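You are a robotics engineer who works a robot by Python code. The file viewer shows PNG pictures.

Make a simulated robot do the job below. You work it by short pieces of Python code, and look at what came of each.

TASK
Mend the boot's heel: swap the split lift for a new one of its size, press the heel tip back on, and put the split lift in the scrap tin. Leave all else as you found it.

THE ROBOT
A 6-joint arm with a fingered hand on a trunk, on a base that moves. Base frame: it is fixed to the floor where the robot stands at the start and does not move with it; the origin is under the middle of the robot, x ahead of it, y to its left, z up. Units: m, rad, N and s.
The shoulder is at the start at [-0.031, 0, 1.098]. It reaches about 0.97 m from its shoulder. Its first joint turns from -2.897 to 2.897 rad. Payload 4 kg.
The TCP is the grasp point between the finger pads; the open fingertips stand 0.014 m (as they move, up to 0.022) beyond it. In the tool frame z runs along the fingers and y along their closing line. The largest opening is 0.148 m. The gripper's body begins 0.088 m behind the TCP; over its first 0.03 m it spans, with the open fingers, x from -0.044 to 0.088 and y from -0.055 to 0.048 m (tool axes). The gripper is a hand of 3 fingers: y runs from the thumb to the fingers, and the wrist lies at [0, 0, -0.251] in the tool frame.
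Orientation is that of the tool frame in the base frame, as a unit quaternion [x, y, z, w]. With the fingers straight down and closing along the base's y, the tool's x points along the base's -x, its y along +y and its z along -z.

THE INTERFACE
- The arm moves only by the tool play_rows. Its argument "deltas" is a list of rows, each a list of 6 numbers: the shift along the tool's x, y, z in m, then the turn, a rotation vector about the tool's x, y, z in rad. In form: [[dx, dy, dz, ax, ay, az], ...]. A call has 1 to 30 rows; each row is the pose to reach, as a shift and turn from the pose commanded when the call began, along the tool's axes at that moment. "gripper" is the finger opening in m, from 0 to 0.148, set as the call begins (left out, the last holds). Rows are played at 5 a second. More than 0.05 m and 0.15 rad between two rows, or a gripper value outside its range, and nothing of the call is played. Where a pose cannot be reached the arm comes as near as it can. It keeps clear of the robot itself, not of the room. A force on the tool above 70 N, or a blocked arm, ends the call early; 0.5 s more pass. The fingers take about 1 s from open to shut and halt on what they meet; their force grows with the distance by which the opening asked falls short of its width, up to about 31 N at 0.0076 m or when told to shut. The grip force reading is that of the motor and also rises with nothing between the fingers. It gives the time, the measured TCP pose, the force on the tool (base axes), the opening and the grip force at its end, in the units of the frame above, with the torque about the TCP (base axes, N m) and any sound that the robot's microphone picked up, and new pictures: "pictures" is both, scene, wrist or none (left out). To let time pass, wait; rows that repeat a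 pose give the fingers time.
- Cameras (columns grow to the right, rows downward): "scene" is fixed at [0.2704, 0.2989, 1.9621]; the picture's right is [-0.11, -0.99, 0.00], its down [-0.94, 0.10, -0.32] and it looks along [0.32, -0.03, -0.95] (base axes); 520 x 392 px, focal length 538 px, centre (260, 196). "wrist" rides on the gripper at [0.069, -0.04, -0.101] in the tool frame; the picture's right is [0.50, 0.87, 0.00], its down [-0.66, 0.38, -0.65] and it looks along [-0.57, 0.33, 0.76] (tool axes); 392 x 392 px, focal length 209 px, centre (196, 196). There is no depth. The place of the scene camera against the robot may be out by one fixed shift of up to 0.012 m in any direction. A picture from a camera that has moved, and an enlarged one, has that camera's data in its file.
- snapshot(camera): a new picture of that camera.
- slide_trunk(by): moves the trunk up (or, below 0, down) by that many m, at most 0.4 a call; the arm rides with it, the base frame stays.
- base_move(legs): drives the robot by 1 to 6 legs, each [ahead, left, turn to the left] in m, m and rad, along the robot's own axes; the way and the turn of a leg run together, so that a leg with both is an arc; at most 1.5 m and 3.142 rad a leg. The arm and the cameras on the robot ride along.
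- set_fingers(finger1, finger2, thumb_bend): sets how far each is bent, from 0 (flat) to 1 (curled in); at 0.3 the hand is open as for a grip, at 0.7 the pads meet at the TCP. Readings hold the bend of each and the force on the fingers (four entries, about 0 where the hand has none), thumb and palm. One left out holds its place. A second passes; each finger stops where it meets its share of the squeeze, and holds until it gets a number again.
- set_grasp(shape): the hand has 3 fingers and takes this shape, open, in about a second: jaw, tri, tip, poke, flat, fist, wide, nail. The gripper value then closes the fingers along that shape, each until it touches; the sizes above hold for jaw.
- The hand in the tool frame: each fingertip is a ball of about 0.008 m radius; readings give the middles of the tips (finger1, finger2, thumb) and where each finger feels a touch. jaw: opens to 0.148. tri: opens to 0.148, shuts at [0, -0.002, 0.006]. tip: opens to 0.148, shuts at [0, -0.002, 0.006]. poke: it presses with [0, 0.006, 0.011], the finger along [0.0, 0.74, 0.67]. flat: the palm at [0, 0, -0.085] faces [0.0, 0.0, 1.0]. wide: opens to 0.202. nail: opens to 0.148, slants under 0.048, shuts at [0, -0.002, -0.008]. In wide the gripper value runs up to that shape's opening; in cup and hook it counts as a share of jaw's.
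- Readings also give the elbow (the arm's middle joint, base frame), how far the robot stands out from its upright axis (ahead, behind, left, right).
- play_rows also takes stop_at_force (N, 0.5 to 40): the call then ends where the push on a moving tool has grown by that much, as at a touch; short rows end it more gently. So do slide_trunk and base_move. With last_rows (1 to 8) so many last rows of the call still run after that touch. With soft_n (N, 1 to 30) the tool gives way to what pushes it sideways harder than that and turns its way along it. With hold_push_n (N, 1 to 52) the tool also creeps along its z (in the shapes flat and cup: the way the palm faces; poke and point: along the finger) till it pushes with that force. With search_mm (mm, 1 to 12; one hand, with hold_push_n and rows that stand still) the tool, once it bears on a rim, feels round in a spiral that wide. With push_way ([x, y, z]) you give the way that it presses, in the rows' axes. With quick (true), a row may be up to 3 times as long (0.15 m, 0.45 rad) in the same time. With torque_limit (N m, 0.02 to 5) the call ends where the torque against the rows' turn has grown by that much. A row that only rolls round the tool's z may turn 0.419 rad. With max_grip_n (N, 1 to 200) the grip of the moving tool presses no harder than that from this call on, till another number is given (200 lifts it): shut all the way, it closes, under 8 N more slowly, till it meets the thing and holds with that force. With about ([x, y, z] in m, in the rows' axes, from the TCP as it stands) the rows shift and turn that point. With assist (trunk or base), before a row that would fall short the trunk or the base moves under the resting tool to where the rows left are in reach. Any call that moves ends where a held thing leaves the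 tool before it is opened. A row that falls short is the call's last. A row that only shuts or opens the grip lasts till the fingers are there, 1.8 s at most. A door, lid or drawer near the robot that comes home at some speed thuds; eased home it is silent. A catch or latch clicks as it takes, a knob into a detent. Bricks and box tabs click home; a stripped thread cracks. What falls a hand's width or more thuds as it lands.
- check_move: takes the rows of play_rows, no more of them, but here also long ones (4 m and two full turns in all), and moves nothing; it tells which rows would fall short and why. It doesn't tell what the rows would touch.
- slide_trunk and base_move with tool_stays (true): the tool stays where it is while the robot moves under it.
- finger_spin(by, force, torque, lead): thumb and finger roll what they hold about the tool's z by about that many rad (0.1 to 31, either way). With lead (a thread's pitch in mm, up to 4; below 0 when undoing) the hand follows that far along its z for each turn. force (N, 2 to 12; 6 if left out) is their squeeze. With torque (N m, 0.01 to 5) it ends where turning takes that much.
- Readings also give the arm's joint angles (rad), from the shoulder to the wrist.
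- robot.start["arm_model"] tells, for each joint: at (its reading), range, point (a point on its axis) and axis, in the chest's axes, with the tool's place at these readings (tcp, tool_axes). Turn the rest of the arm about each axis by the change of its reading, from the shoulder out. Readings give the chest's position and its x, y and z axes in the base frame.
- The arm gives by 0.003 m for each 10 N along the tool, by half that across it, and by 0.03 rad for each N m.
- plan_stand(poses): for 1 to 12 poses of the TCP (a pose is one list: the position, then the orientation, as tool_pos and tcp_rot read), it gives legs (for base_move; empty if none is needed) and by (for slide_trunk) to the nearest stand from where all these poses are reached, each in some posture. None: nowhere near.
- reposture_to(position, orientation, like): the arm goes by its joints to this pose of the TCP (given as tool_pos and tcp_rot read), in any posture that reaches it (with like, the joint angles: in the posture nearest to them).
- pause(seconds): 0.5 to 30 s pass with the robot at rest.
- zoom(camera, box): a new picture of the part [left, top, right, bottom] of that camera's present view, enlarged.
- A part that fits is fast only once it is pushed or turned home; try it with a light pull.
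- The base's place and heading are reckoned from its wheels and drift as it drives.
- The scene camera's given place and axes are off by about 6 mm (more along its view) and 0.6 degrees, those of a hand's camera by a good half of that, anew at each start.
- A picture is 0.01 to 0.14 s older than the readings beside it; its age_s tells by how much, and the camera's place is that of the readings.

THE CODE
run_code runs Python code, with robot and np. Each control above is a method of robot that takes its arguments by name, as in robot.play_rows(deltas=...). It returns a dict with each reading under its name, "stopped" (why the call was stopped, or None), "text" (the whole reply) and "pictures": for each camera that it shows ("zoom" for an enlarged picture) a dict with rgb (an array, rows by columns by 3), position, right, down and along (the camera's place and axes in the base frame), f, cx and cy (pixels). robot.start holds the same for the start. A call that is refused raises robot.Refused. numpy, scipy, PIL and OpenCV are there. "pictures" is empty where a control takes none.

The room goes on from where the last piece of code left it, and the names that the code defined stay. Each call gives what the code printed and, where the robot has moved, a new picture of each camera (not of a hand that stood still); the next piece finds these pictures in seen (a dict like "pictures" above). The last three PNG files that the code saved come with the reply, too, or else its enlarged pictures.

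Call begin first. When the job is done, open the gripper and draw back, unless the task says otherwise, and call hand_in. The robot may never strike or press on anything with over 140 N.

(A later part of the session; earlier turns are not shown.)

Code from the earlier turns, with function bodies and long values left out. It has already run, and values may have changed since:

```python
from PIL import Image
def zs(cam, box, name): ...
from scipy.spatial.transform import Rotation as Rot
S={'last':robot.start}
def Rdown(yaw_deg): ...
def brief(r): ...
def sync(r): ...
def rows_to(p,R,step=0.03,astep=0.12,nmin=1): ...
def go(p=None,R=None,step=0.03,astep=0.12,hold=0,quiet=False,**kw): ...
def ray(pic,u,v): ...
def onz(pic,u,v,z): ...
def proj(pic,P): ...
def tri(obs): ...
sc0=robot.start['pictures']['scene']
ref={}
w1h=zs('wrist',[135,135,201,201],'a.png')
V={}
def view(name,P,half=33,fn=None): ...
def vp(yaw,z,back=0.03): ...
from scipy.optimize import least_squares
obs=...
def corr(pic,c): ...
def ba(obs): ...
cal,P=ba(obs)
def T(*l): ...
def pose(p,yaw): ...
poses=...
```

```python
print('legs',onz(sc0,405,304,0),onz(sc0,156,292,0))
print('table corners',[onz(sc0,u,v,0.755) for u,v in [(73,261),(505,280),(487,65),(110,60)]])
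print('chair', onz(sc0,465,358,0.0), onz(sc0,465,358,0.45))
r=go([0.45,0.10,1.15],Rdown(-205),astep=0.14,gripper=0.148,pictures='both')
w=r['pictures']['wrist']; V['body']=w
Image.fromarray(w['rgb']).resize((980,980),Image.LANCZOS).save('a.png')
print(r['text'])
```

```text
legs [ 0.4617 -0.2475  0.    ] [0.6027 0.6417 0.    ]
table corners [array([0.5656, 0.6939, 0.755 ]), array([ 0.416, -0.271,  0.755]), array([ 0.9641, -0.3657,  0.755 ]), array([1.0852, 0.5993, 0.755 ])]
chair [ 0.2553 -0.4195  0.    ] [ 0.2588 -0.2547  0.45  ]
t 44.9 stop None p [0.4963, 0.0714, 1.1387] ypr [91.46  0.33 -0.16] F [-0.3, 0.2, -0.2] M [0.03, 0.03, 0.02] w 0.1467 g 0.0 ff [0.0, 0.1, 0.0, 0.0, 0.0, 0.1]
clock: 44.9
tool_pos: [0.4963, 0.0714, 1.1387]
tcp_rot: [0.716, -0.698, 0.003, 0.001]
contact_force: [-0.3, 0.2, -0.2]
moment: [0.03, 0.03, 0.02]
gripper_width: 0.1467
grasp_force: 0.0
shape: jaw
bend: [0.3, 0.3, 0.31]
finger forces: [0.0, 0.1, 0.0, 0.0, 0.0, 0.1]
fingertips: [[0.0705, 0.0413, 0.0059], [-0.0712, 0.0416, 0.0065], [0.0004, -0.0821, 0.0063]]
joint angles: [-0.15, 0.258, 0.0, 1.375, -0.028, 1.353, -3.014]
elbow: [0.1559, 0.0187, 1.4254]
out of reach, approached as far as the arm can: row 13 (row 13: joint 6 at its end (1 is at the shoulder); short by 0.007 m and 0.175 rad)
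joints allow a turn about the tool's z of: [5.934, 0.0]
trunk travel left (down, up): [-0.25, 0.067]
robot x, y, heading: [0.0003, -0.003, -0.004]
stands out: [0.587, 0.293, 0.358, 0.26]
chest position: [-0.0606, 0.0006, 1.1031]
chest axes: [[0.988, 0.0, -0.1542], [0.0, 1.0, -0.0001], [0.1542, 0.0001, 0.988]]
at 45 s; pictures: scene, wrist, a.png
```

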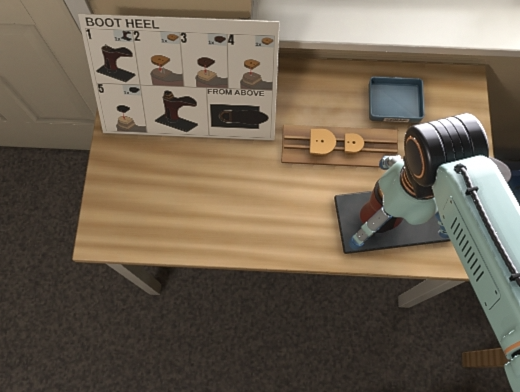

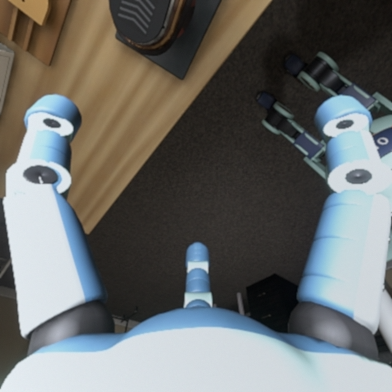

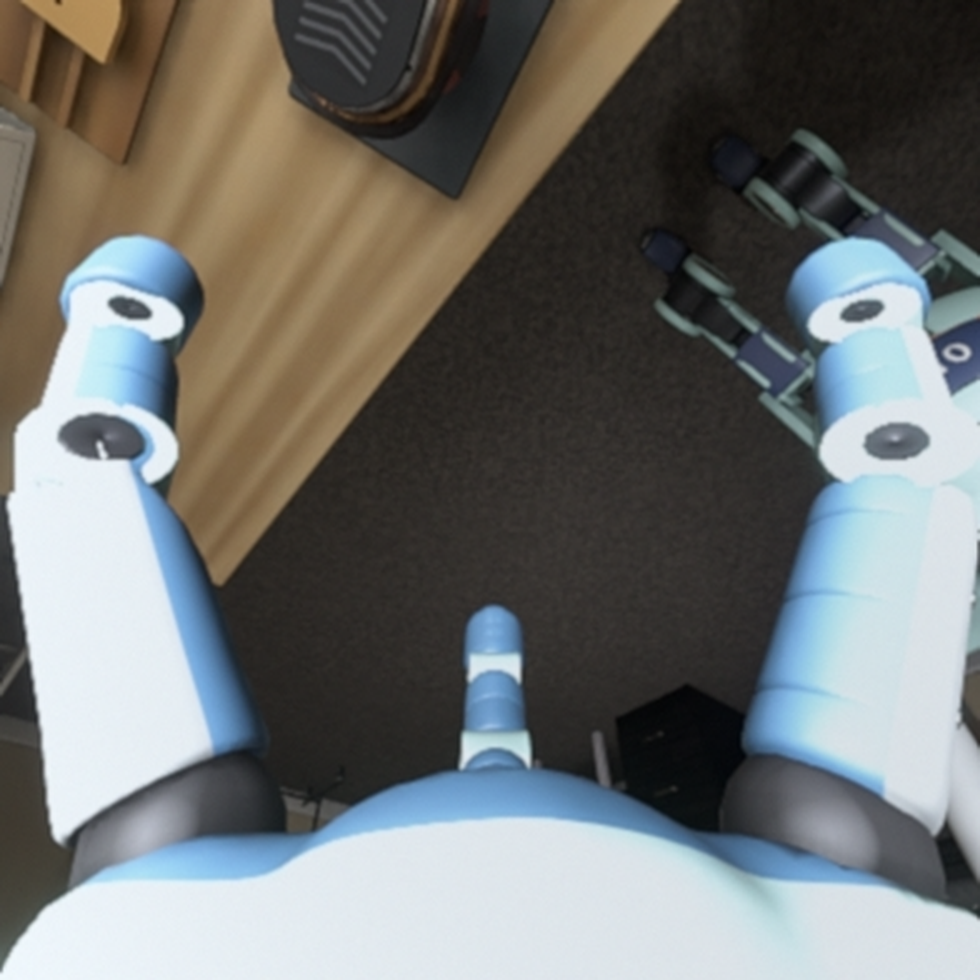

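```python
sync(S['last']); S['yaw']=91.46
def yaw_of(R,near):
    y=(R*Rdown(0).inv()).as_euler('ZYX',degrees=True)[0]; return y+360*round((near-y)/360)
def gy(p=None,yaw=None,step=0.03,astep=0.14,hold=0,quiet=False,**kw):
    p=S['p'].copy() if p is None else np.array(p,float); y0=yaw_of(S['R'],S['yaw']); yaw=y0 if yaw is None else yaw
    p0=S['p'].copy(); n=max(1,int(np.ceil(abs(yaw-y0)/120)))
    for i in range(n):
        f=(i+1)/n; k=dict(kw)
        if i<n-1: k.pop('pictures',None)
        r=go(p0+(p-p0)*f,Rdown(y0+(yaw-y0)*f),step,astep,hold if i==n-1 else 0,True,**k)
        short='out of reach' in r['text']
        if short: sync(r); print([l for l in r['text'].split('\n') if 'out of reach' in l])
        S['yaw']=yaw_of(S['R'],y0+(yaw-y0)*f)
        if r['stopped'] or short: break
    if not quiet: brief(r)
    return r
r=gy([0.45,0.10,1.15],-210,hold=2,pictures='both')
w=r['pictures']['wrist']; V['body']=w
Image.fromarray(w['rgb']).resize((980,980),Image.LANCZOS).save('a.png')
```

```text
t 54.2 stop None p [0.4489, 0.0988, 1.1508] ypr [149.62  -0.11   0.03] F [-0.5, -0.3, 0.2] M [0.0, 0.0, -0.01] w 0.1467 g 0.0 ff [0.0, 0.0, 0.1, 0.0, 0.1, 0.0]
at 54 s; pictures: scene, wrist, a.png
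```

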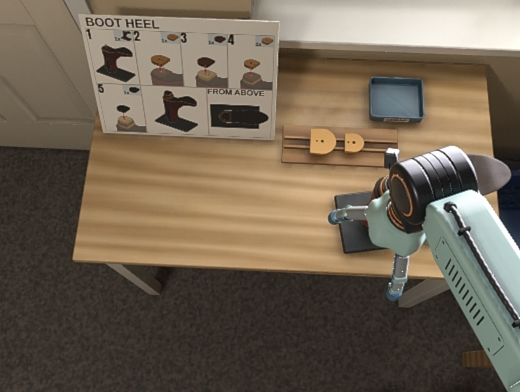

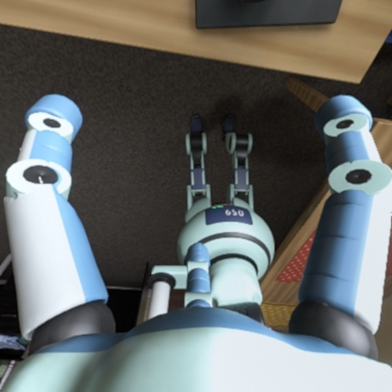

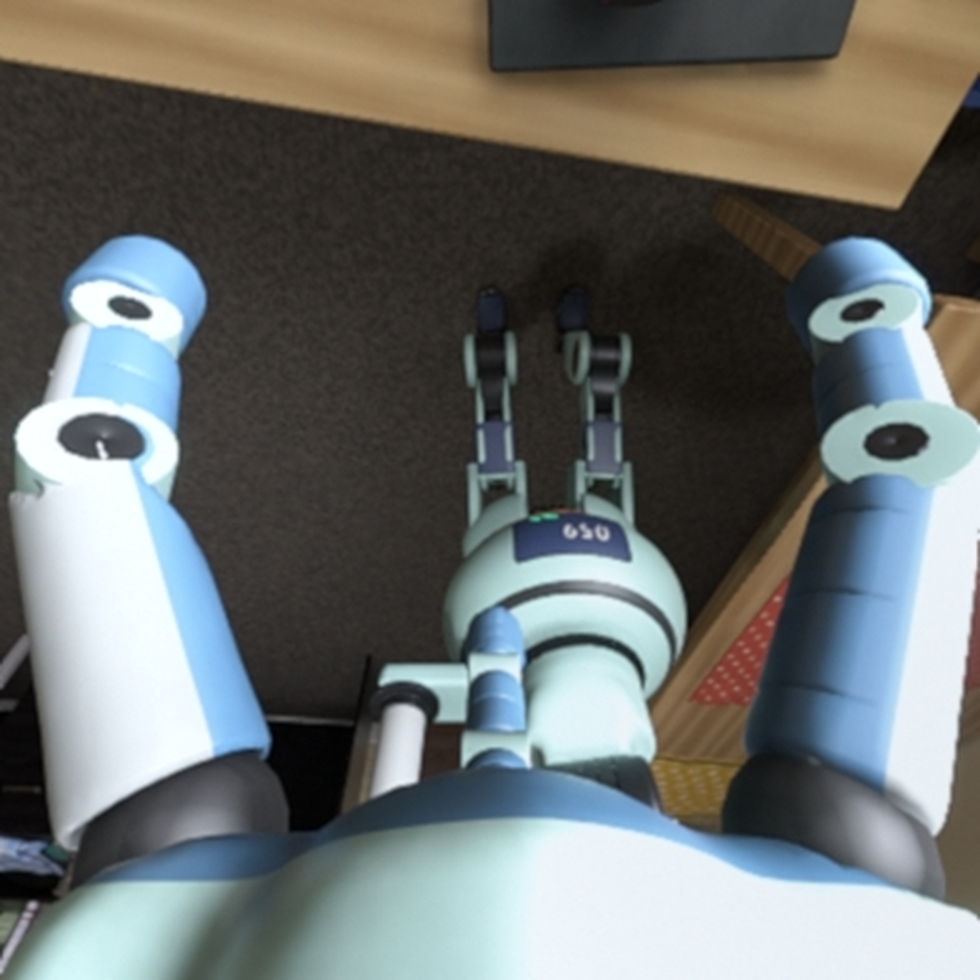

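```python
r=gy([0.33,0.0,1.17],0)
r=robot.base_move(legs=[[0.30,0.04,0.0]])
sync(r); print(r['text'])
sc1=r['pictures']['scene']; print({k:v for k,v in sc1.items() if k!='rgb'})
```

```text
t 60.6 stop None p [0.3301, -0.0005, 1.1691] ypr [ 0.11 -0.11 -0.  ] F [0.1, -0.2, -0.3] M [-0.01, -0.01, -0.02] w 0.1467 g 0.1 ff [0.0, 0.0, 0.1, 0.1, 0.1, 0.0]
clock: 63.0
tool_pos: [0.6217, 0.041, 1.1692]
tcp_rot: [-0.001, 1.0, -0.001, 0.0]
contact_force: [0.2, -0.2, 0.7]
moment: [0.01, 0.03, -0.01]
gripper_width: 0.1467
grasp_force: 0.1
shape: jaw
bend: [0.3, 0.3, 0.31]
finger forces: [0.0, 0.0, 0.0, 0.0, 0.0, 0.0]
fingertips: [[0.0705, 0.0413, 0.0059], [-0.0712, 0.0416, 0.0065], [0.0004, -0.0821, 0.0063]]
joint angles: [0.002, -0.209, 0.0, 1.89, 0.0, 1.306, -1.569]
elbow: [0.2792, 0.0432, 1.4726]
trunk travel left (down, up): [-0.25, 0.067]
robot x, y, heading: [0.2921, 0.0387, 0.005]
stands out: [0.413, 0.293, 0.358, 0.26]
chest position: [0.2323, 0.0402, 1.1028]
chest axes: [[0.988, 0.0026, -0.1544], [-0.0026, 1.0, 0.0], [0.1544, 0.0004, 0.988]]
{'position': array([0.2704, 0.2989, 1.9621]), 'right': array([-0.1093, -0.994 ,  0.    ]), 'down': array([-0.9421,  0.1036, -0.319 ]), 'along': array([ 0.317 , -0.0349, -0.9478]), 'f': 538.5, 'cx': 260.0, 'cy': 196.0, 'age_s': 0.04}
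at 63 s; pictures: scene, wrist
```

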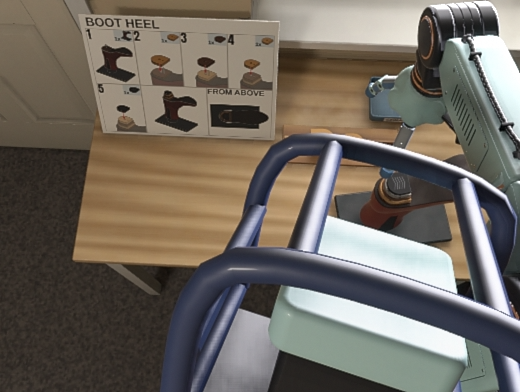

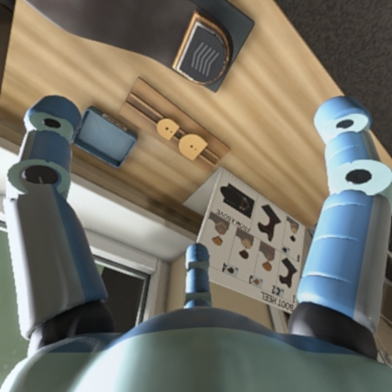

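```python
S['yaw']=0
Rk=np.array([0.778,0.046,0.779])
r=gy([0.775,0.06,1.12],0,gripper=0.11)
print(robot.check_move(deltas=rows_to([0.775,0.05,0.87],Rdown(0)))['text'])
r=gy([0.775,0.05,0.87],0,hold=2); print(r['elbow'])
view('r1',Rk+[0.003,0.03,0],64,'a.png')
r=gy([0.78,0.05,0.87],-90,hold=2)
view('r2',Rk+[0.003,0.03,0],64,'b.png')
r=gy([0.78,0.05,0.87],-187,hold=2)
view('r3',Rk+[0.003,0.03,0],64,'c.png')
print(r['text'])
```

```text
t 64.7 stop None p [0.7744, 0.0601, 1.1213] ypr [ 0.11  0.   -0.11] F [0.3, 0.0, -0.7] M [-0.02, -0.02, 0.0] w 0.106 g 0.1 ff [0.0, 0.0, 0.1, 0.0, 0.0, 0.0]
every row is in reach
fingertips at the last pose, as now bent (base frame): [[0.721, 0.081, 0.865], [0.829, 0.081, 0.865], [0.775, -0.013, 0.865]]
t 67.0 stop None p [0.7734, 0.0517, 0.8713] ypr [ 0.11  0.   -0.11] F [-1.1, 0.4, -1.0] M [0.0, -0.05, 0.01] w 0.1061 g 0.1 ff [0.0, 0.0, 0.0, 0.0, 0.0, 0.0]
[0.528, 0.0472, 1.3665]
t 69.9 stop None p [0.78, 0.0505, 0.8701] ypr [-90.16  -0.16   0.32] F [-1.3, -0.5, -0.7] M [-0.01, 0.01, -0.01] w 0.1061 g 0.0 ff [0.0, 0.0, 0.0, 0.0, 0.1, 0.1]
t 73.0 stop None p [0.7799, 0.0505, 0.8698] ypr [172.89   0.11  -0.01] F [-0.9, 0.5, 0.0] M [0.0, 0.01, 0.03] w 0.1061 g 0.1 ff [0.0, 0.0, 0.0, 0.0, 0.0, 0.0]
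clock: 73.0
tool_pos: [0.7799, 0.0505, 0.8698]
tcp_rot: [0.998, -0.062, 0.001, 0.0]
contact_force: [-0.9, 0.5, 0.0]
mean force: [0.08, -0.45, 0.14]
moment: [0.0, 0.01, 0.03]
gripper_width: 0.1061
grasp_force: 0.1
shape: jaw
bend: [0.4, 0.4, 0.42]
finger forces: [0.0, 0.0, 0.0, 0.0, 0.0, 0.0]
fingertips: [[0.0541, 0.0311, 0.0058], [-0.0542, 0.0323, 0.0059], [-0.0007, -0.0627, 0.0065]]
joint angles: [-0.016, 0.538, 0.0, 1.754, -0.005, 0.695, 1.719]
elbow: [0.5289, 0.0468, 1.363]
joints allow a turn about the tool's z of: [1.222, -4.712]
trunk travel left (down, up): [-0.25, 0.067]
robot x, y, heading: [0.2925, 0.0387, 0.005]
stands out: [0.587, 0.293, 0.358, 0.26]
chest position: [0.2323, 0.0403, 1.1028]
chest axes: [[0.988, 0.0026, -0.1541], [-0.0026, 1.0, 0.0], [0.1541, 0.0004, 0.9881]]
at 73 s; pictures: scene, wrist, a.png, b.png, c.png
```

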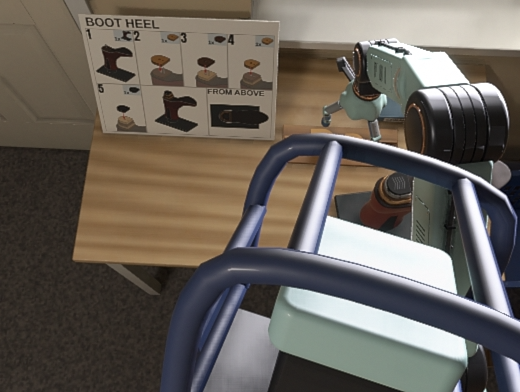

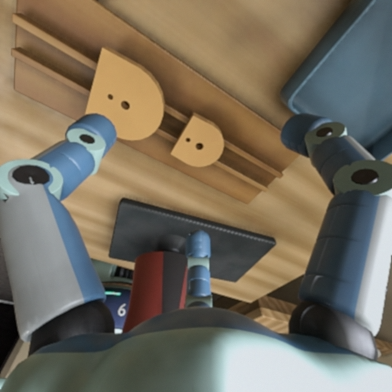

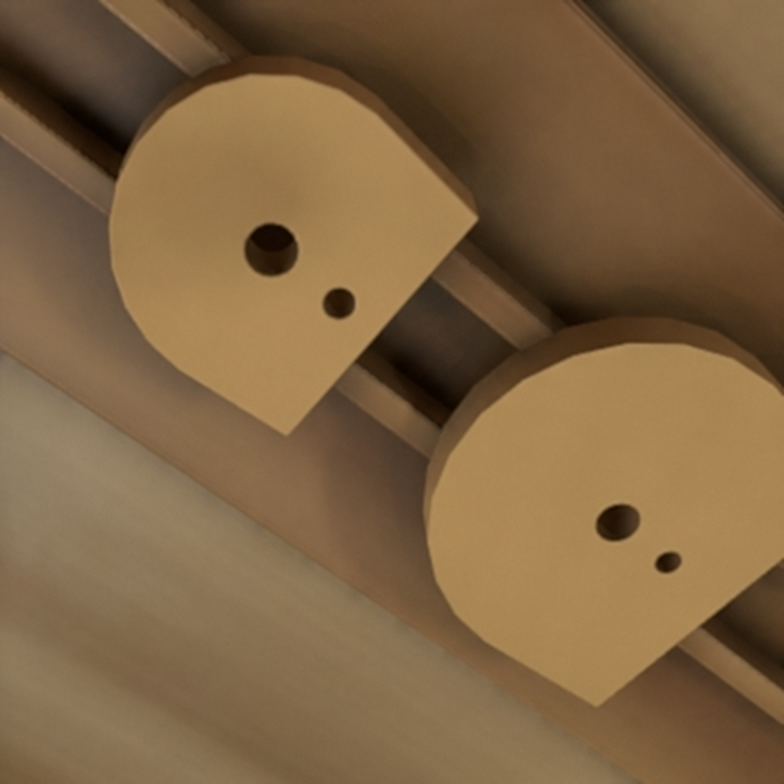

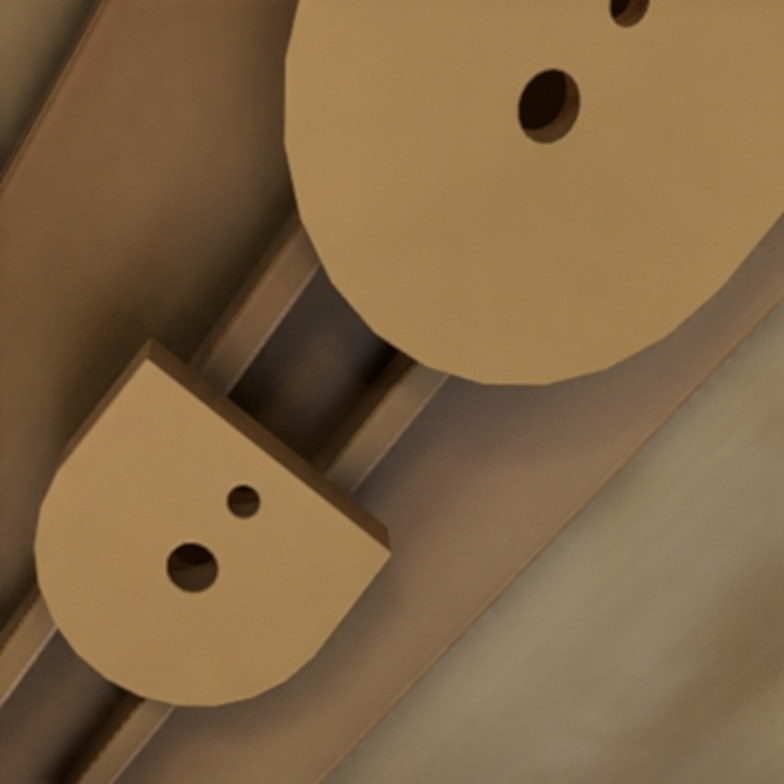

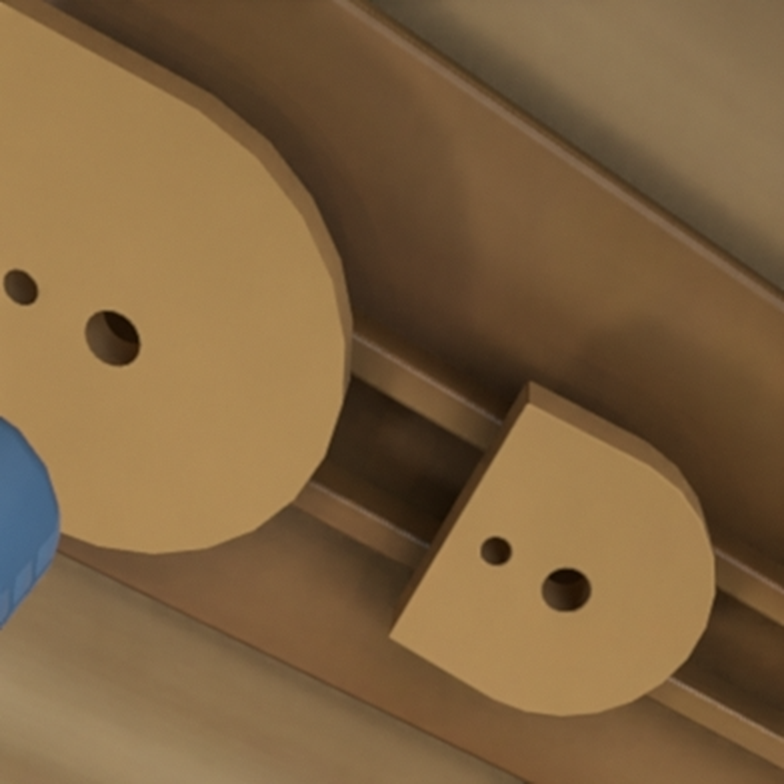

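```python
obs['r1']=dict(sH=(271,249),sh=(339,303),sN=(478,217),sF=(287,435),lH=(618,522),lh=(668,562))
obs['r2']=dict(sH=(192,567),sh=(243,501),sN=(147,358),sF=(391,553),lH=(549,106))
obs['r3']=dict(sH=(566,589),sh=(496,551),sF=(530,403),sN=(390,635),lH=(113,338),lh=(21,287))
cal,P=ba(obs)
for k in P: print(k,P[k])
d=P['sF']-P['sN']; print('small w',np.linalg.norm(d),np.degrees(np.arctan2(d[1],d[0])))
d=P['sh']-P['sH']; print('hole d',np.linalg.norm(d),np.degrees(np.arctan2(d[1],d[0])))
print('mid flat to hole',(P['sF']+P['sN'])/2-P['sH'])
zt=P['sH'][2]
def O(v,u,w,z): return onz(corr(V[v],cal),u/2,w/2,z)
print('hole dia',np.linalg.norm(O('r1',244,249,zt)-O('r1',298,249,zt)),np.linalg.norm(O('r1',323,303,zt)-O('r1',356,303,zt)))
print('large corner',O('r1',597,706,zt)-P['lH'])
for v,pts in {'r1':[(270,73),(110,230),(150,150),(125,305),(360,100)],'r2':[(35,545),(200,706),(75,665),(290,680)],'r3':[(715,580),(560,716),(690,660),(680,485)]}.items():
    for u,w in pts: q=O(v,u,w,zt)-P['sH']; print(v,q,np.linalg.norm(q).round(4))
print('bottom corner',T(('r2',151,338),('r2',151,338)) if 0 else '', O('r2',151,338,zt-0.01),O('r3',531,381,zt-0.01),O('r2',387,529,zt-0.01))
```

```text
rms mrad before 4.8731992311662875 after 2.663141993521148
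cal [ 0.001   0.0037 -0.0096 -0.0014 -0.0065 -0.0004] sd [0.003  0.0023 0.0031 0.0005 0.0022 0.0024 0.0003 0.0002 0.0032]
F [0.603  0.005  1.0083]
N [0.5616 0.0035 1.0088]
a1 [0.5696 0.0152 1.0092]
a5 [0.569  0.0333 1.0093]
b1 [0.5816 0.0124 1.0094]
b5 [0.5809 0.0304 1.0096]
c1 [0.5937 0.016  1.0092]
c5 [0.5929 0.0342 1.0093]
lH [0.7759 0.1189 0.7749]
lh [0.7783 0.1321 0.7757]
sF [0.7912 0.0601 0.7748]
sH [0.7655 0.0427 0.7751]
sN [0.7456 0.0667 0.7752]
sh [0.7672 0.0559 0.7753]
small w 0.046120517557210416 -8.212260929021433
hole d 0.013291868855622729 82.40495489426165
mid flat to hole [ 0.0029  0.0207 -0.0001]
hole dia 0.008204580497530173 0.005154138348724644
large corner [0.0356 0.0253 0.0002]
r1 [-0.0208 -0.0116  0.    ] 0.0238
r1 [ 0.0103 -0.0215  0.    ] 0.0238
r1 [-0.0031 -0.0214  0.    ] 0.0216
r1 [ 0.0196 -0.0145  0.    ] 0.0244
r1 [-0.0243  0.0011  0.    ] 0.0243
r2 [-0.0237 -0.0095  0.    ] 0.0256
r2 [ 0.0114 -0.0215  0.    ] 0.0243
r2 [-0.01   -0.0252  0.    ] 0.0271
r2 [ 0.0221 -0.0096  0.    ] 0.0241
r3 [ 0.0121 -0.0223  0.    ] 0.0253
r3 [-0.0221 -0.0096  0.    ] 0.0241
r3 [-0.0028 -0.0255  0.    ] 0.0256
r3 [ 0.0242 -0.0096  0.    ] 0.026
bottom corner  [0.7445 0.0662 0.7651] [0.7919 0.0594 0.7651] [0.7901 0.0597 0.7651]
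at 73 s; pictures: none, as the robot has not moved
```

```python
def proj2(pic,P,k1=0,fs=0):
    q=np.atleast_2d(P)-np.array(pic['position']); z=q@np.array(pic['along'])
    x=(q@np.array(pic['right']))/z; y=(q@np.array(pic['down']))/z; s=(1+fs)*(1+k1*(x*x+y*y))
    return np.c_[pic['cx']+pic['f']*x*s,pic['cy']+pic['f']*y*s]
def ba2(obs,sk=0.1,sf=0.02,sv=0.0003,sa=0.001,verbose=True):
    names=sorted({k for o in obs.values() for k in o}); vs=list(obs)
    P0=np.array([tri([(V[v],o[k][0]/2,o[k][1]/2) for v,o in obs.items() if k in o])[0] for k in names]); nv=len(vs)
    def res(x):
        P=dict(zip(names,x[8+6*nv:].reshape(-1,3))); out=[]; E=x[8:8+6*nv].reshape(-1,6)
        for i,v in enumerate(vs):
            q=corr(V[v],x[:6]+E[i])
            for k,uv in obs[v].items(): out+=list((proj2(q,P[k],x[6],x[7])[0]-np.array(uv)/2)/0.6)
        return np.r_[out,x[:3]/0.006,x[3:6]/0.003,x[6]/sk,x[7]/sf,(E[:,:3]/sa).ravel(),(E[:,3:]/sv).ravel()]
    x0=np.r_[np.zeros(8+6*nv),P0.ravel()]
    s=least_squares(res,x0,x_scale=1e-3); n=len(s.fun)-8-6*nv
    print('cost',round(2*s.cost,1),'n',n,'px rms',0.6*np.sqrt(np.mean(s.fun[:n]**2)))
    print('cal',s.x[:8], 'sd',np.sqrt(np.diag(np.linalg.inv(s.jac.T@s.jac)))[:8])
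    if verbose: print(s.x[8:8+6*nv].reshape(-1,6))
    return s.x[:8],dict(zip(names,s.x[8+6*nv:].reshape(-1,3)))
c,Q=ba2(obs,1e-6,1e-6); print(Q['N'],Q['F'],Q['sH'],Q['sN'],Q['sF'])
c,Q=ba2(obs); print(Q['N'],Q['F'],Q['sH'],Q['sN'],Q['sF'])
for v in obs:
    z=V[v]; Ri=z['tR'].inv(); print(v,Ri.apply(z['position']-z['tp']),Ri.apply(z['along']),Ri.apply(z['right']),z['f'])
```

```text
cost 65.3 n 98 px rms 0.3339433169219948
cal [ 0.      0.0026  0.0026 -0.0019 -0.0014 -0.0009 -0.      0.    ] sd [0.0034 0.0042 0.0048 0.0008 0.0024 0.0026 0.     0.    ]
[[ 0.0003  0.0002  0.0006  0.0002 -0.0001 -0.0001]
 [-0.0002  0.0008 -0.0002  0.0002  0.0001  0.0002]
 [-0.0009 -0.0008 -0.0002 -0.0004  0.0004 -0.0001]
 [ 0.0008  0.0007  0.0001  0.0003 -0.0003 -0.0001]
 [ 0.0011 -0.0012 -0.0003 -0.0005 -0.0005 -0.0001]
 [-0.0002  0.0014  0.0006  0.0007  0.0001 -0.    ]
 [-0.0009 -0.0011 -0.0005 -0.0005  0.0004  0.0001]]
[0.5617 0.0041 1.02  ] [0.6017 0.0051 1.0195] [0.7659 0.0431 0.7872] [0.7472 0.0663 0.7872] [0.7906 0.0597 0.7873]
cost 64.6 n 98 px rms 0.33138534926344004
cal [-0.0003  0.0028  0.0027 -0.0019 -0.0008 -0.0005 -0.0149 -0.0086] sd [0.0036 0.0043 0.0048 0.0008 0.0025 0.0027 0.0165 0.0141]
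[[ 0.0002  0.0002  0.0006  0.0002 -0.0001 -0.    ]
 [-0.0001  0.0008 -0.0002  0.0002  0.      0.0002]
 [-0.0008 -0.0008 -0.0002 -0.0004  0.0003 -0.0001]
 [ 0.0008  0.0006  0.0001  0.0003 -0.0003 -0.0001]
 [ 0.0011 -0.001  -0.0004 -0.0005 -0.0005 -0.0001]
 [-0.0002  0.0014  0.0006  0.0007  0.0001  0.    ]
 [-0.0009 -0.0011 -0.0005 -0.0005  0.0004  0.0001]]
[0.5617 0.004  1.0205] [0.6019 0.005  1.0199] [0.7658 0.043  0.7875] [0.747  0.0664 0.7875] [0.7907 0.0597 0.7877]
h1 [ 0.0698 -0.0401 -0.1011] [-0.5654  0.3286  0.7564] [ 0.5004  0.8658 -0.0021] 1024.4
h2 [ 0.0688 -0.0393 -0.1017] [-0.5689  0.3251  0.7554] [0.4988 0.8667 0.0029] 910.6
h3 [ 0.0703 -0.0396 -0.1002] [-0.5678  0.3286  0.7546] [ 0.5007  0.8656 -0.0002] 910.6
h4 [ 0.0677 -0.0393 -0.1008] [-0.5682  0.3274  0.755 ] [0.5016 0.8651 0.0024] 910.6
r1 [ 0.0683 -0.0378 -0.102 ] [-0.5665  0.3274  0.7563] [ 0.4985  0.8669 -0.0019] 640.2
r2 [ 0.068  -0.0411 -0.102 ] [-0.5659  0.3261  0.7572] [0.4995 0.8662 0.0004] 640.2
r3 [ 0.0684 -0.0396 -0.102 ] [-0.5673  0.3273  0.7557] [ 0.4995  0.8663 -0.0003] 640.2
at 73 s; pictures: none, as the robot has not moved
```

```python
r=gy([0.775,0.05,0.95],-100); r=gy([0.775,0.05,1.12],0)
Hc=np.array([0.577,0.022,1.012])
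r=gy([0.577,0.022,1.12],0,hold=3); view('g1',Hc,40,'a.png')
r=gy([0.577,0.022,1.06],-110,hold=3); view('g2',Hc,55,'b.png')
r=gy([0.577,0.022,1.06],0,hold=3); view('g3',Hc,55,'c.png')
print(r['text'])
```

```text
t 75.6 stop None p [0.7749, 0.0499, 0.9509] ypr [-99.98   0.03   0.32] F [0.6, 0.0, 0.5] M [0.0, -0.02, 0.0] w 0.1061 g 0.1 ff [0.0, 0.0, 0.0, 0.0, 0.0, 0.0]
t 78.5 stop None p [0.7765, 0.0491, 1.1223] ypr [0.11 0.11 0.23] F [0.0, -0.3, -0.2] M [0.01, 0.0, 0.01] w 0.1061 g 0.0 ff [0.0, 0.0, 0.1, 0.0, 0.1, 0.0]
t 80.7 stop None p [0.5765, 0.0229, 1.1205] ypr [-0.   -0.11  0.11] F [-0.4, 0.0, 0.5] M [-0.01, 0.0, 0.0] w 0.1061 g 0.0 ff [0.0, 0.0, 0.1, 0.1, 0.0, 0.1]
t 84.1 stop None p [0.5768, 0.0216, 1.06] ypr [-110.2     0.13   -0.19] F [0.4, 0.6, -0.1] M [0.04, 0.02, -0.01] w 0.1061 g 0.1 ff [0.0, 0.0, 0.0, 0.0, 0.1, 0.0]
t 87.6 stop None p [0.5768, 0.0219, 1.0597] ypr [ 0.11 -0.    0.11] F [0.1, 0.6, 0.7] M [0.0, 0.01, 0.03] w 0.1061 g 0.1 ff [0.0, 0.0, 0.0, 0.0, 0.0, 0.0]
clock: 87.6
tool_pos: [0.5768, 0.0219, 1.0597]
tcp_rot: [-0.001, 1.0, 0.001, 0.0]
contact_force: [0.1, 0.6, 0.7]
mean force: [-0.42, -0.18, 0.16]
moment: [0.0, 0.01, 0.03]
gripper_width: 0.1061
grasp_force: 0.1
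shape: jaw
bend: [0.4, 0.4, 0.42]
finger forces: [0.0, 0.0, 0.0, 0.0, 0.0, 0.0]
fingertips: [[0.0541, 0.0311, 0.0058], [-0.0542, 0.0323, 0.0059], [-0.0007, -0.0627, 0.0065]]
joint angles: [0.072, -0.229, 0.0, 2.246, 0.016, 0.972, -1.649]
elbow: [0.2714, 0.0427, 1.4724]
joints allow a turn about the tool's z of: [4.538, -1.222]
trunk travel left (down, up): [-0.25, 0.067]
robot x, y, heading: [0.2925, 0.0387, 0.005]
stands out: [0.361, 0.293, 0.358, 0.26]
chest position: [0.2323, 0.0403, 1.1028]
chest axes: [[0.988, 0.0026, -0.1541], [-0.0026, 1.0, 0.0], [0.1541, 0.0004, 0.988]]
at 88 s; pictures: scene, wrist, a.png, b.png, c.png
```

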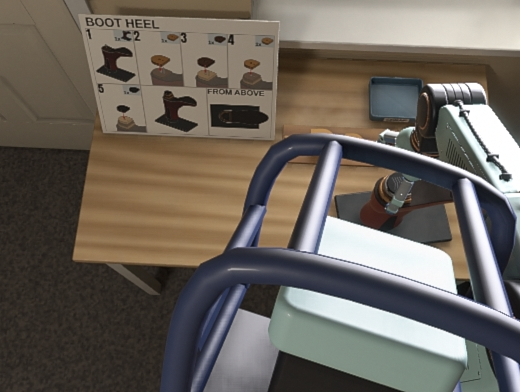

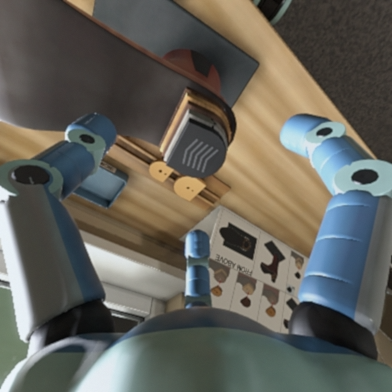

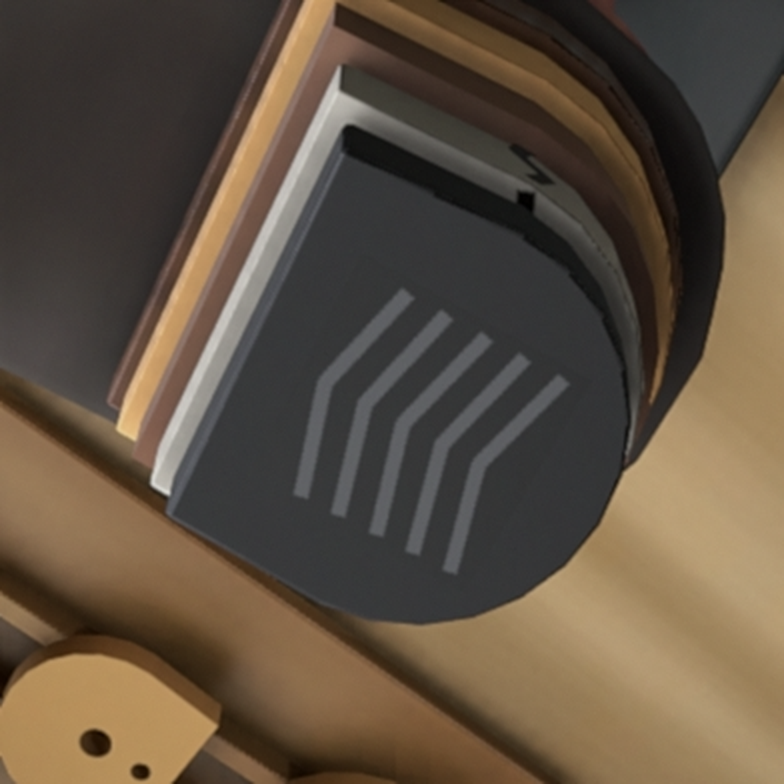

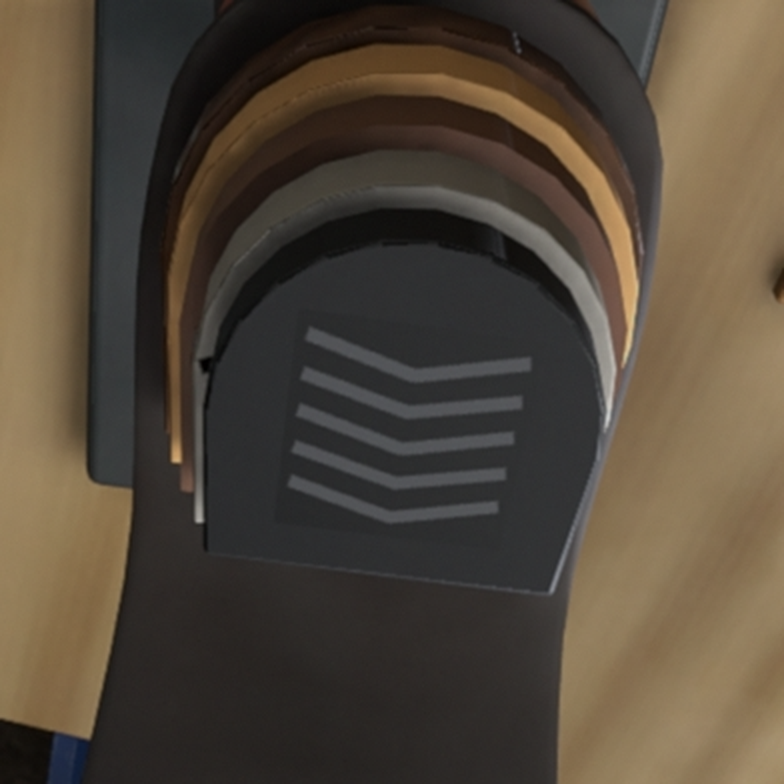

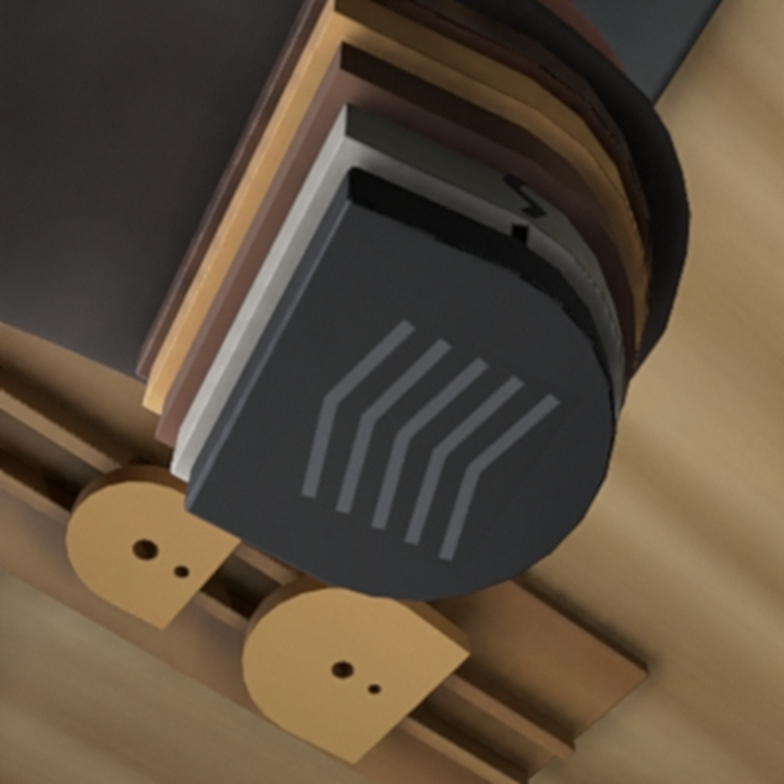

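```python
obs['g1']=dict(gN=(345,155),gF=(167,515),ga1=(407,292),gb1=(326,382),gc1=(301,497),ga5=(564,379),gb5=(479,462),gc5=(450,573),sH=(95,743),sh=(140,771),sN=(221,713))
obs['g2']=dict(gN=(206,550),gF=(553,595),ga1=(290,482),gb1=(391,518),gc1=(498,507),ga5=(308,332),gb5=(415,376),gc5=(531,364))
obs['g3']=dict(gN=(351,202),gF=(187,508),ga1=(409,323),gb1=(330,399),gc1=(308,496),ga5=(554,398),gb5=(473,469),gc5=(446,558),sH=(145,549),sh=(181,572),lH=(342,670),lh=(374,689),sF=(162,629))
c,Q=ba2(obs,1e-6,1e-6)
for k in Q: print(k,Q[k])
d=Q['gF']-Q['gN']; print(np.linalg.norm(d),np.degrees(np.arctan2(d[1],d[0])))
d=Q['gb5']-Q['gb1']; print(np.linalg.norm(d),np.degrees(np.arctan2(d[1],d[0])))
```

```text
cost 162.8 n 162 px rms 0.5025211171555926
cal [-0.0057  0.0023 -0.0004 -0.0017 -0.0033 -0.0026 -0.      0.    ] sd [0.0017 0.0016 0.0036 0.0003 0.002  0.0023 0.     0.    ]
[[ 0.0003  0.0004  0.0006  0.0002 -0.0001 -0.0001]
 [-0.0001  0.0008 -0.0002  0.0002  0.      0.0003]
 [-0.0008 -0.0007 -0.0002 -0.0004  0.0004 -0.    ]
 [ 0.0008  0.0008  0.0002  0.0003 -0.0003 -0.0001]
 [ 0.0016 -0.001  -0.0007 -0.0005 -0.0007 -0.0002]
 [-0.0001  0.0014  0.0006  0.0007  0.0001 -0.0001]
 [-0.0006 -0.0009 -0.0004 -0.0005  0.0003  0.0001]
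 [-0.0016 -0.0001  0.0007  0.0003  0.0005 -0.    ]
 [ 0.0004 -0.0003 -0.0003 -0.0002 -0.0002  0.0003]
 [-0.     -0.0003 -0.0004 -0.0003  0.     -0.0001]]
F [0.6022 0.0049 1.0173]
N [0.5617 0.0038 1.0178]
a1 [0.5696 0.0152 1.0181]
a5 [0.5692 0.033  1.0182]
b1 [0.5814 0.0124 1.0183]
b5 [0.5809 0.03   1.0184]
c1 [0.5932 0.0158 1.0181]
c5 [0.5927 0.0336 1.0181]
gF [0.5976 0.0049 1.0168]
gN [0.5569 0.004  1.0171]
ga1 [0.5649 0.0152 1.0175]
ga5 [0.5645 0.0332 1.0173]
gb1 [0.5768 0.0125 1.0174]
gb5 [0.5763 0.0302 1.0173]
gc1 [0.5886 0.016  1.0175]
gc5 [0.5881 0.0338 1.0175]
lH [0.7766 0.1173 0.7843]
lh [0.7785 0.1302 0.7844]
sF [0.7909 0.0598 0.7839]
sH [0.7657 0.0428 0.7841]
sN [0.7463 0.0664 0.7831]
sh [0.7675 0.0557 0.7843]
0.040754969724264845 1.2747313701868774
0.017760560730505325 91.61703915722569
at 88 s; pictures: none, as the robot has not moved
```

```python
cal=c[:6]
r=gy([0.5767,0.0248,1.045],1.4,gripper=0.012,hold=5)
print(r['fingertips'])
r=gy([0.5767,0.0248,1.018],1.4,step=0.001,stop_at_force=2)
print(r['text'])
r=robot.pause(seconds=1); brief(r); print(r['mean force'] if 'mean force' in r else '', r['fingertips'])
view('t1',Hc,60,'a.png')
```

```text
t 89.3 stop None p [0.5767, 0.0236, 1.0463] ypr [ 1.49 -0.    0.11] F [-0.1, -0.2, -0.6] M [0.0, 0.01, 0.02] w 0.0157 g 5.6 ff [0.1, 0.1, 0.0, 0.0, 0.0, 0.0]
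[[0.0144, 0.0085, 0.0068], [-0.0133, 0.0082, 0.0064], [0.0004, -0.0167, 0.006]]
t 92.0 stop stopped in row 11: the force on the tool changed by as much as was asked; the commanded pose now lies on the row's line, as far along as the tool got p [0.5776, 0.0259, 1.0374] ypr [ 1.49 -0.    0.11] F [-0.8, 0.0, 0.3] M [0.01, 0.0, 0.04] w 0.0126 g 0.0 ff [0.0, 0.1, 0.0, 0.0, 0.3, 0.1]
clock: 92.0
tool_pos: [0.5776, 0.0259, 1.0374]
tcp_rot: [-0.013, 1.0, 0.001, 0.0]
contact_force: [-0.8, 0.0, 0.3]
moment: [0.01, 0.0, 0.04]
gripper_width: 0.0126
grasp_force: 0.0
shape: jaw
bend: [0.67, 0.67, 0.67]
finger forces: [0.0, 0.1, 0.0, 0.0, 0.3, 0.1]
fingertips: [[0.0117, 0.007, 0.0046], [-0.0112, 0.0066, 0.0057], [0.0003, -0.0136, 0.0059]]
touch: [-, -, [0.003, -0.0161, 0.0151]]
joint angles: [0.058, -0.197, 0.0, 2.285, 0.014, 0.899, -1.656]
elbow: [0.282, 0.0403, 1.4754]
joints allow a turn about the tool's z of: [4.538, -1.222]
trunk travel left (down, up): [-0.25, 0.067]
robot x, y, heading: [0.2925, 0.0387, 0.005]
stands out: [0.339, 0.293, 0.358, 0.26]
chest position: [0.2323, 0.0403, 1.1027]
chest axes: [[0.988, 0.0026, -0.1542], [-0.0026, 1.0, 0.0], [0.1542, 0.0004, 0.988]]
stopped in row 11: the force on the tool changed by as much as was asked; the commanded pose now lies on the row's line, as far along as the tool got
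t 93.0 stop None p [0.5776, 0.0259, 1.0375] ypr [ 1.49 -0.    0.11] F [-0.4, 0.0, 0.2] M [-0.04, 0.03, -0.01] w 0.0126 g 0.0 ff [0.0, 0.1, 0.0, 0.0, 0.2, 0.1]
[0.12, -0.19, 0.03] [[0.0117, 0.007, 0.0046], [-0.0112, 0.0066, 0.0057], [0.0003, -0.0136, 0.0059]]
at 93 s; pictures: scene, wrist, a.png
```

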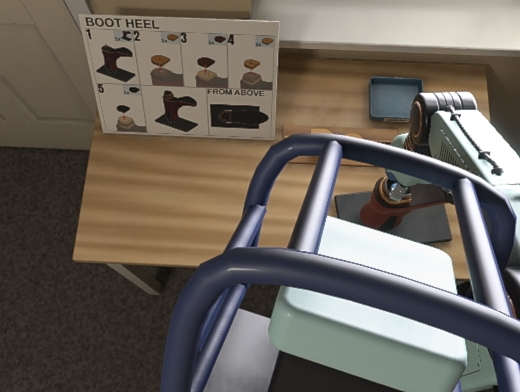

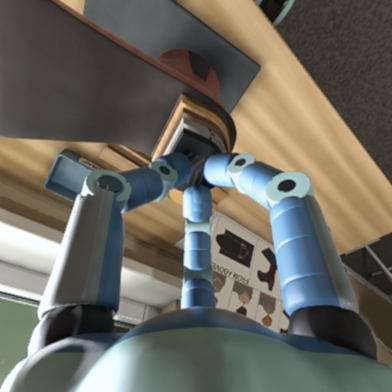

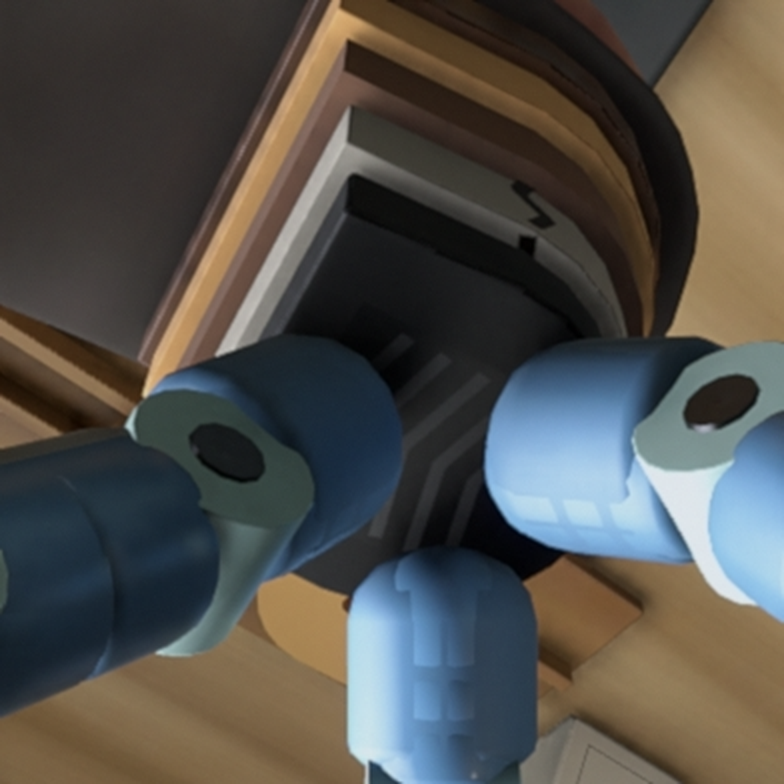

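```python
def camtool(pic):
    M=np.c_[pic['right'],pic['down'],pic['along']]
    R=Rot.from_matrix(M)*RC.inv(); return np.array(pic['position'])-R.apply([0.069,-0.04,-0.101]),R
RC=Rot.from_matrix(np.c_[[0.5,0.866,0],[-0.6557,0.3786,-0.6533],[-0.5668,0.3273,0.756]])
for v in V:
    if 'tp' in V[v]:
        p,R=camtool(V[v]); print(v,p,V[v]['tp'],(R*Rdown(0).inv()).as_euler('ZYX',degrees=True).round(2))
S['p']=np.array([0.5767,0.0248,1.0372]); S['R']=Rdown(1.4)
for i in range(3):
    r=gy(S['p']+[0,0,-0.0007],1.4,hold=3,pictures='wrist')
    print(r.get('mean force'),r.get('touch'),r['fingertips'],camtool(r['pictures']['wrist'])[0])
```

```text
h1 [0.5506 0.0136 1.1412] [0.5515 0.0135 1.1411] [ 0.02  0.05 -0.  ]
h2 [ 0.569  -0.0023  1.11  ] [ 0.5691 -0.003   1.1092] [60.18 -0.27 -0.14]
h3 [0.5529 0.0272 1.1093] [0.5529 0.0259 1.1099] [-59.96  -0.24   0.15]
h4 [0.5787 0.0331 1.1115] [0.5797 0.0345 1.1115] [-149.99   -0.04   -0.13]
r1 [0.7741 0.054  0.8723] [0.7734 0.0517 0.8713] [ 0.01  0.04 -0.01]
r2 [0.7788 0.0495 0.871 ] [0.78   0.0505 0.8701] [-90.19  -0.12   0.28]
r3 [0.7792 0.0501 0.8709] [0.7799 0.0505 0.8698] [172.85   0.06   0.04]
g1 [0.5752 0.0238 1.1197] [0.5765 0.0229 1.1205] [0.04 0.01 0.13]
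g2 [0.5764 0.0215 1.0609] [0.5768 0.0216 1.06  ] [-110.1     0.11   -0.19]
g3 [0.5767 0.0229 1.0602] [0.5768 0.0219 1.0597] [0.09 0.14 0.17]
t1 [0.5763 0.027  1.0383] [0.5776 0.0259 1.0374] [1.35 0.03 0.08]
t 93.8 stop None p [0.5776, 0.0259, 1.0373] ypr [ 1.49 -0.    0.11] F [0.0, -0.8, 2.5] M [-0.03, -0.04, 0.0] w 0.0126 g 0.1 ff [0.1, 1.0, 0.0, 0.1, 1.5, 0.1]
[0.08, 0.01, 2.42] [None, [-0.0084, 0.0099, 0.0149], [0.0017, -0.0161, 0.015]] [[0.0117, 0.007, 0.0046], [-0.0112, 0.0066, 0.0057], [0.0003, -0.0136, 0.0059]] [0.5763 0.0269 1.0382]
t 94.7 stop None p [0.5778, 0.0259, 1.0375] ypr [ 1.49 -0.    0.11] F [-0.7, 0.3, 2.9] M [0.0, -0.01, 0.0] w 0.012 g 0.1 ff [0.1, 1.9, 0.1, 0.0, 1.0, 0.0]
[0.52, -0.32, 3.08] [None, [-0.0102, 0.0075, 0.0156], [0.0051, -0.0147, 0.0155]] [[0.0117, 0.007, 0.0046], [-0.0112, 0.0066, 0.0057], [0.0003, -0.0136, 0.0059]] [0.5765 0.0269 1.0384]
t 95.8 stop None p [0.5778, 0.0256, 1.0371] ypr [1.49 0.   0.  ] F [0.3, 1.1, 5.9] M [-0.02, -0.04, 0.03] w 0.0127 g 0.1 ff [0.8, 2.7, 0.0, 0.0, 2.8, 0.0]
[0.1, -0.65, 4.82] [[0.0106, 0.0065, 0.0155], [-0.009, 0.0097, 0.0144], [0.0032, -0.0149, 0.0155]] [[0.0117, 0.007, 0.0046], [-0.0112, 0.0066, 0.0057], [0.0003, -0.0136, 0.0059]] [0.5766 0.0266 1.038 ]
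at 96 s; pictures: scene, wrist
```

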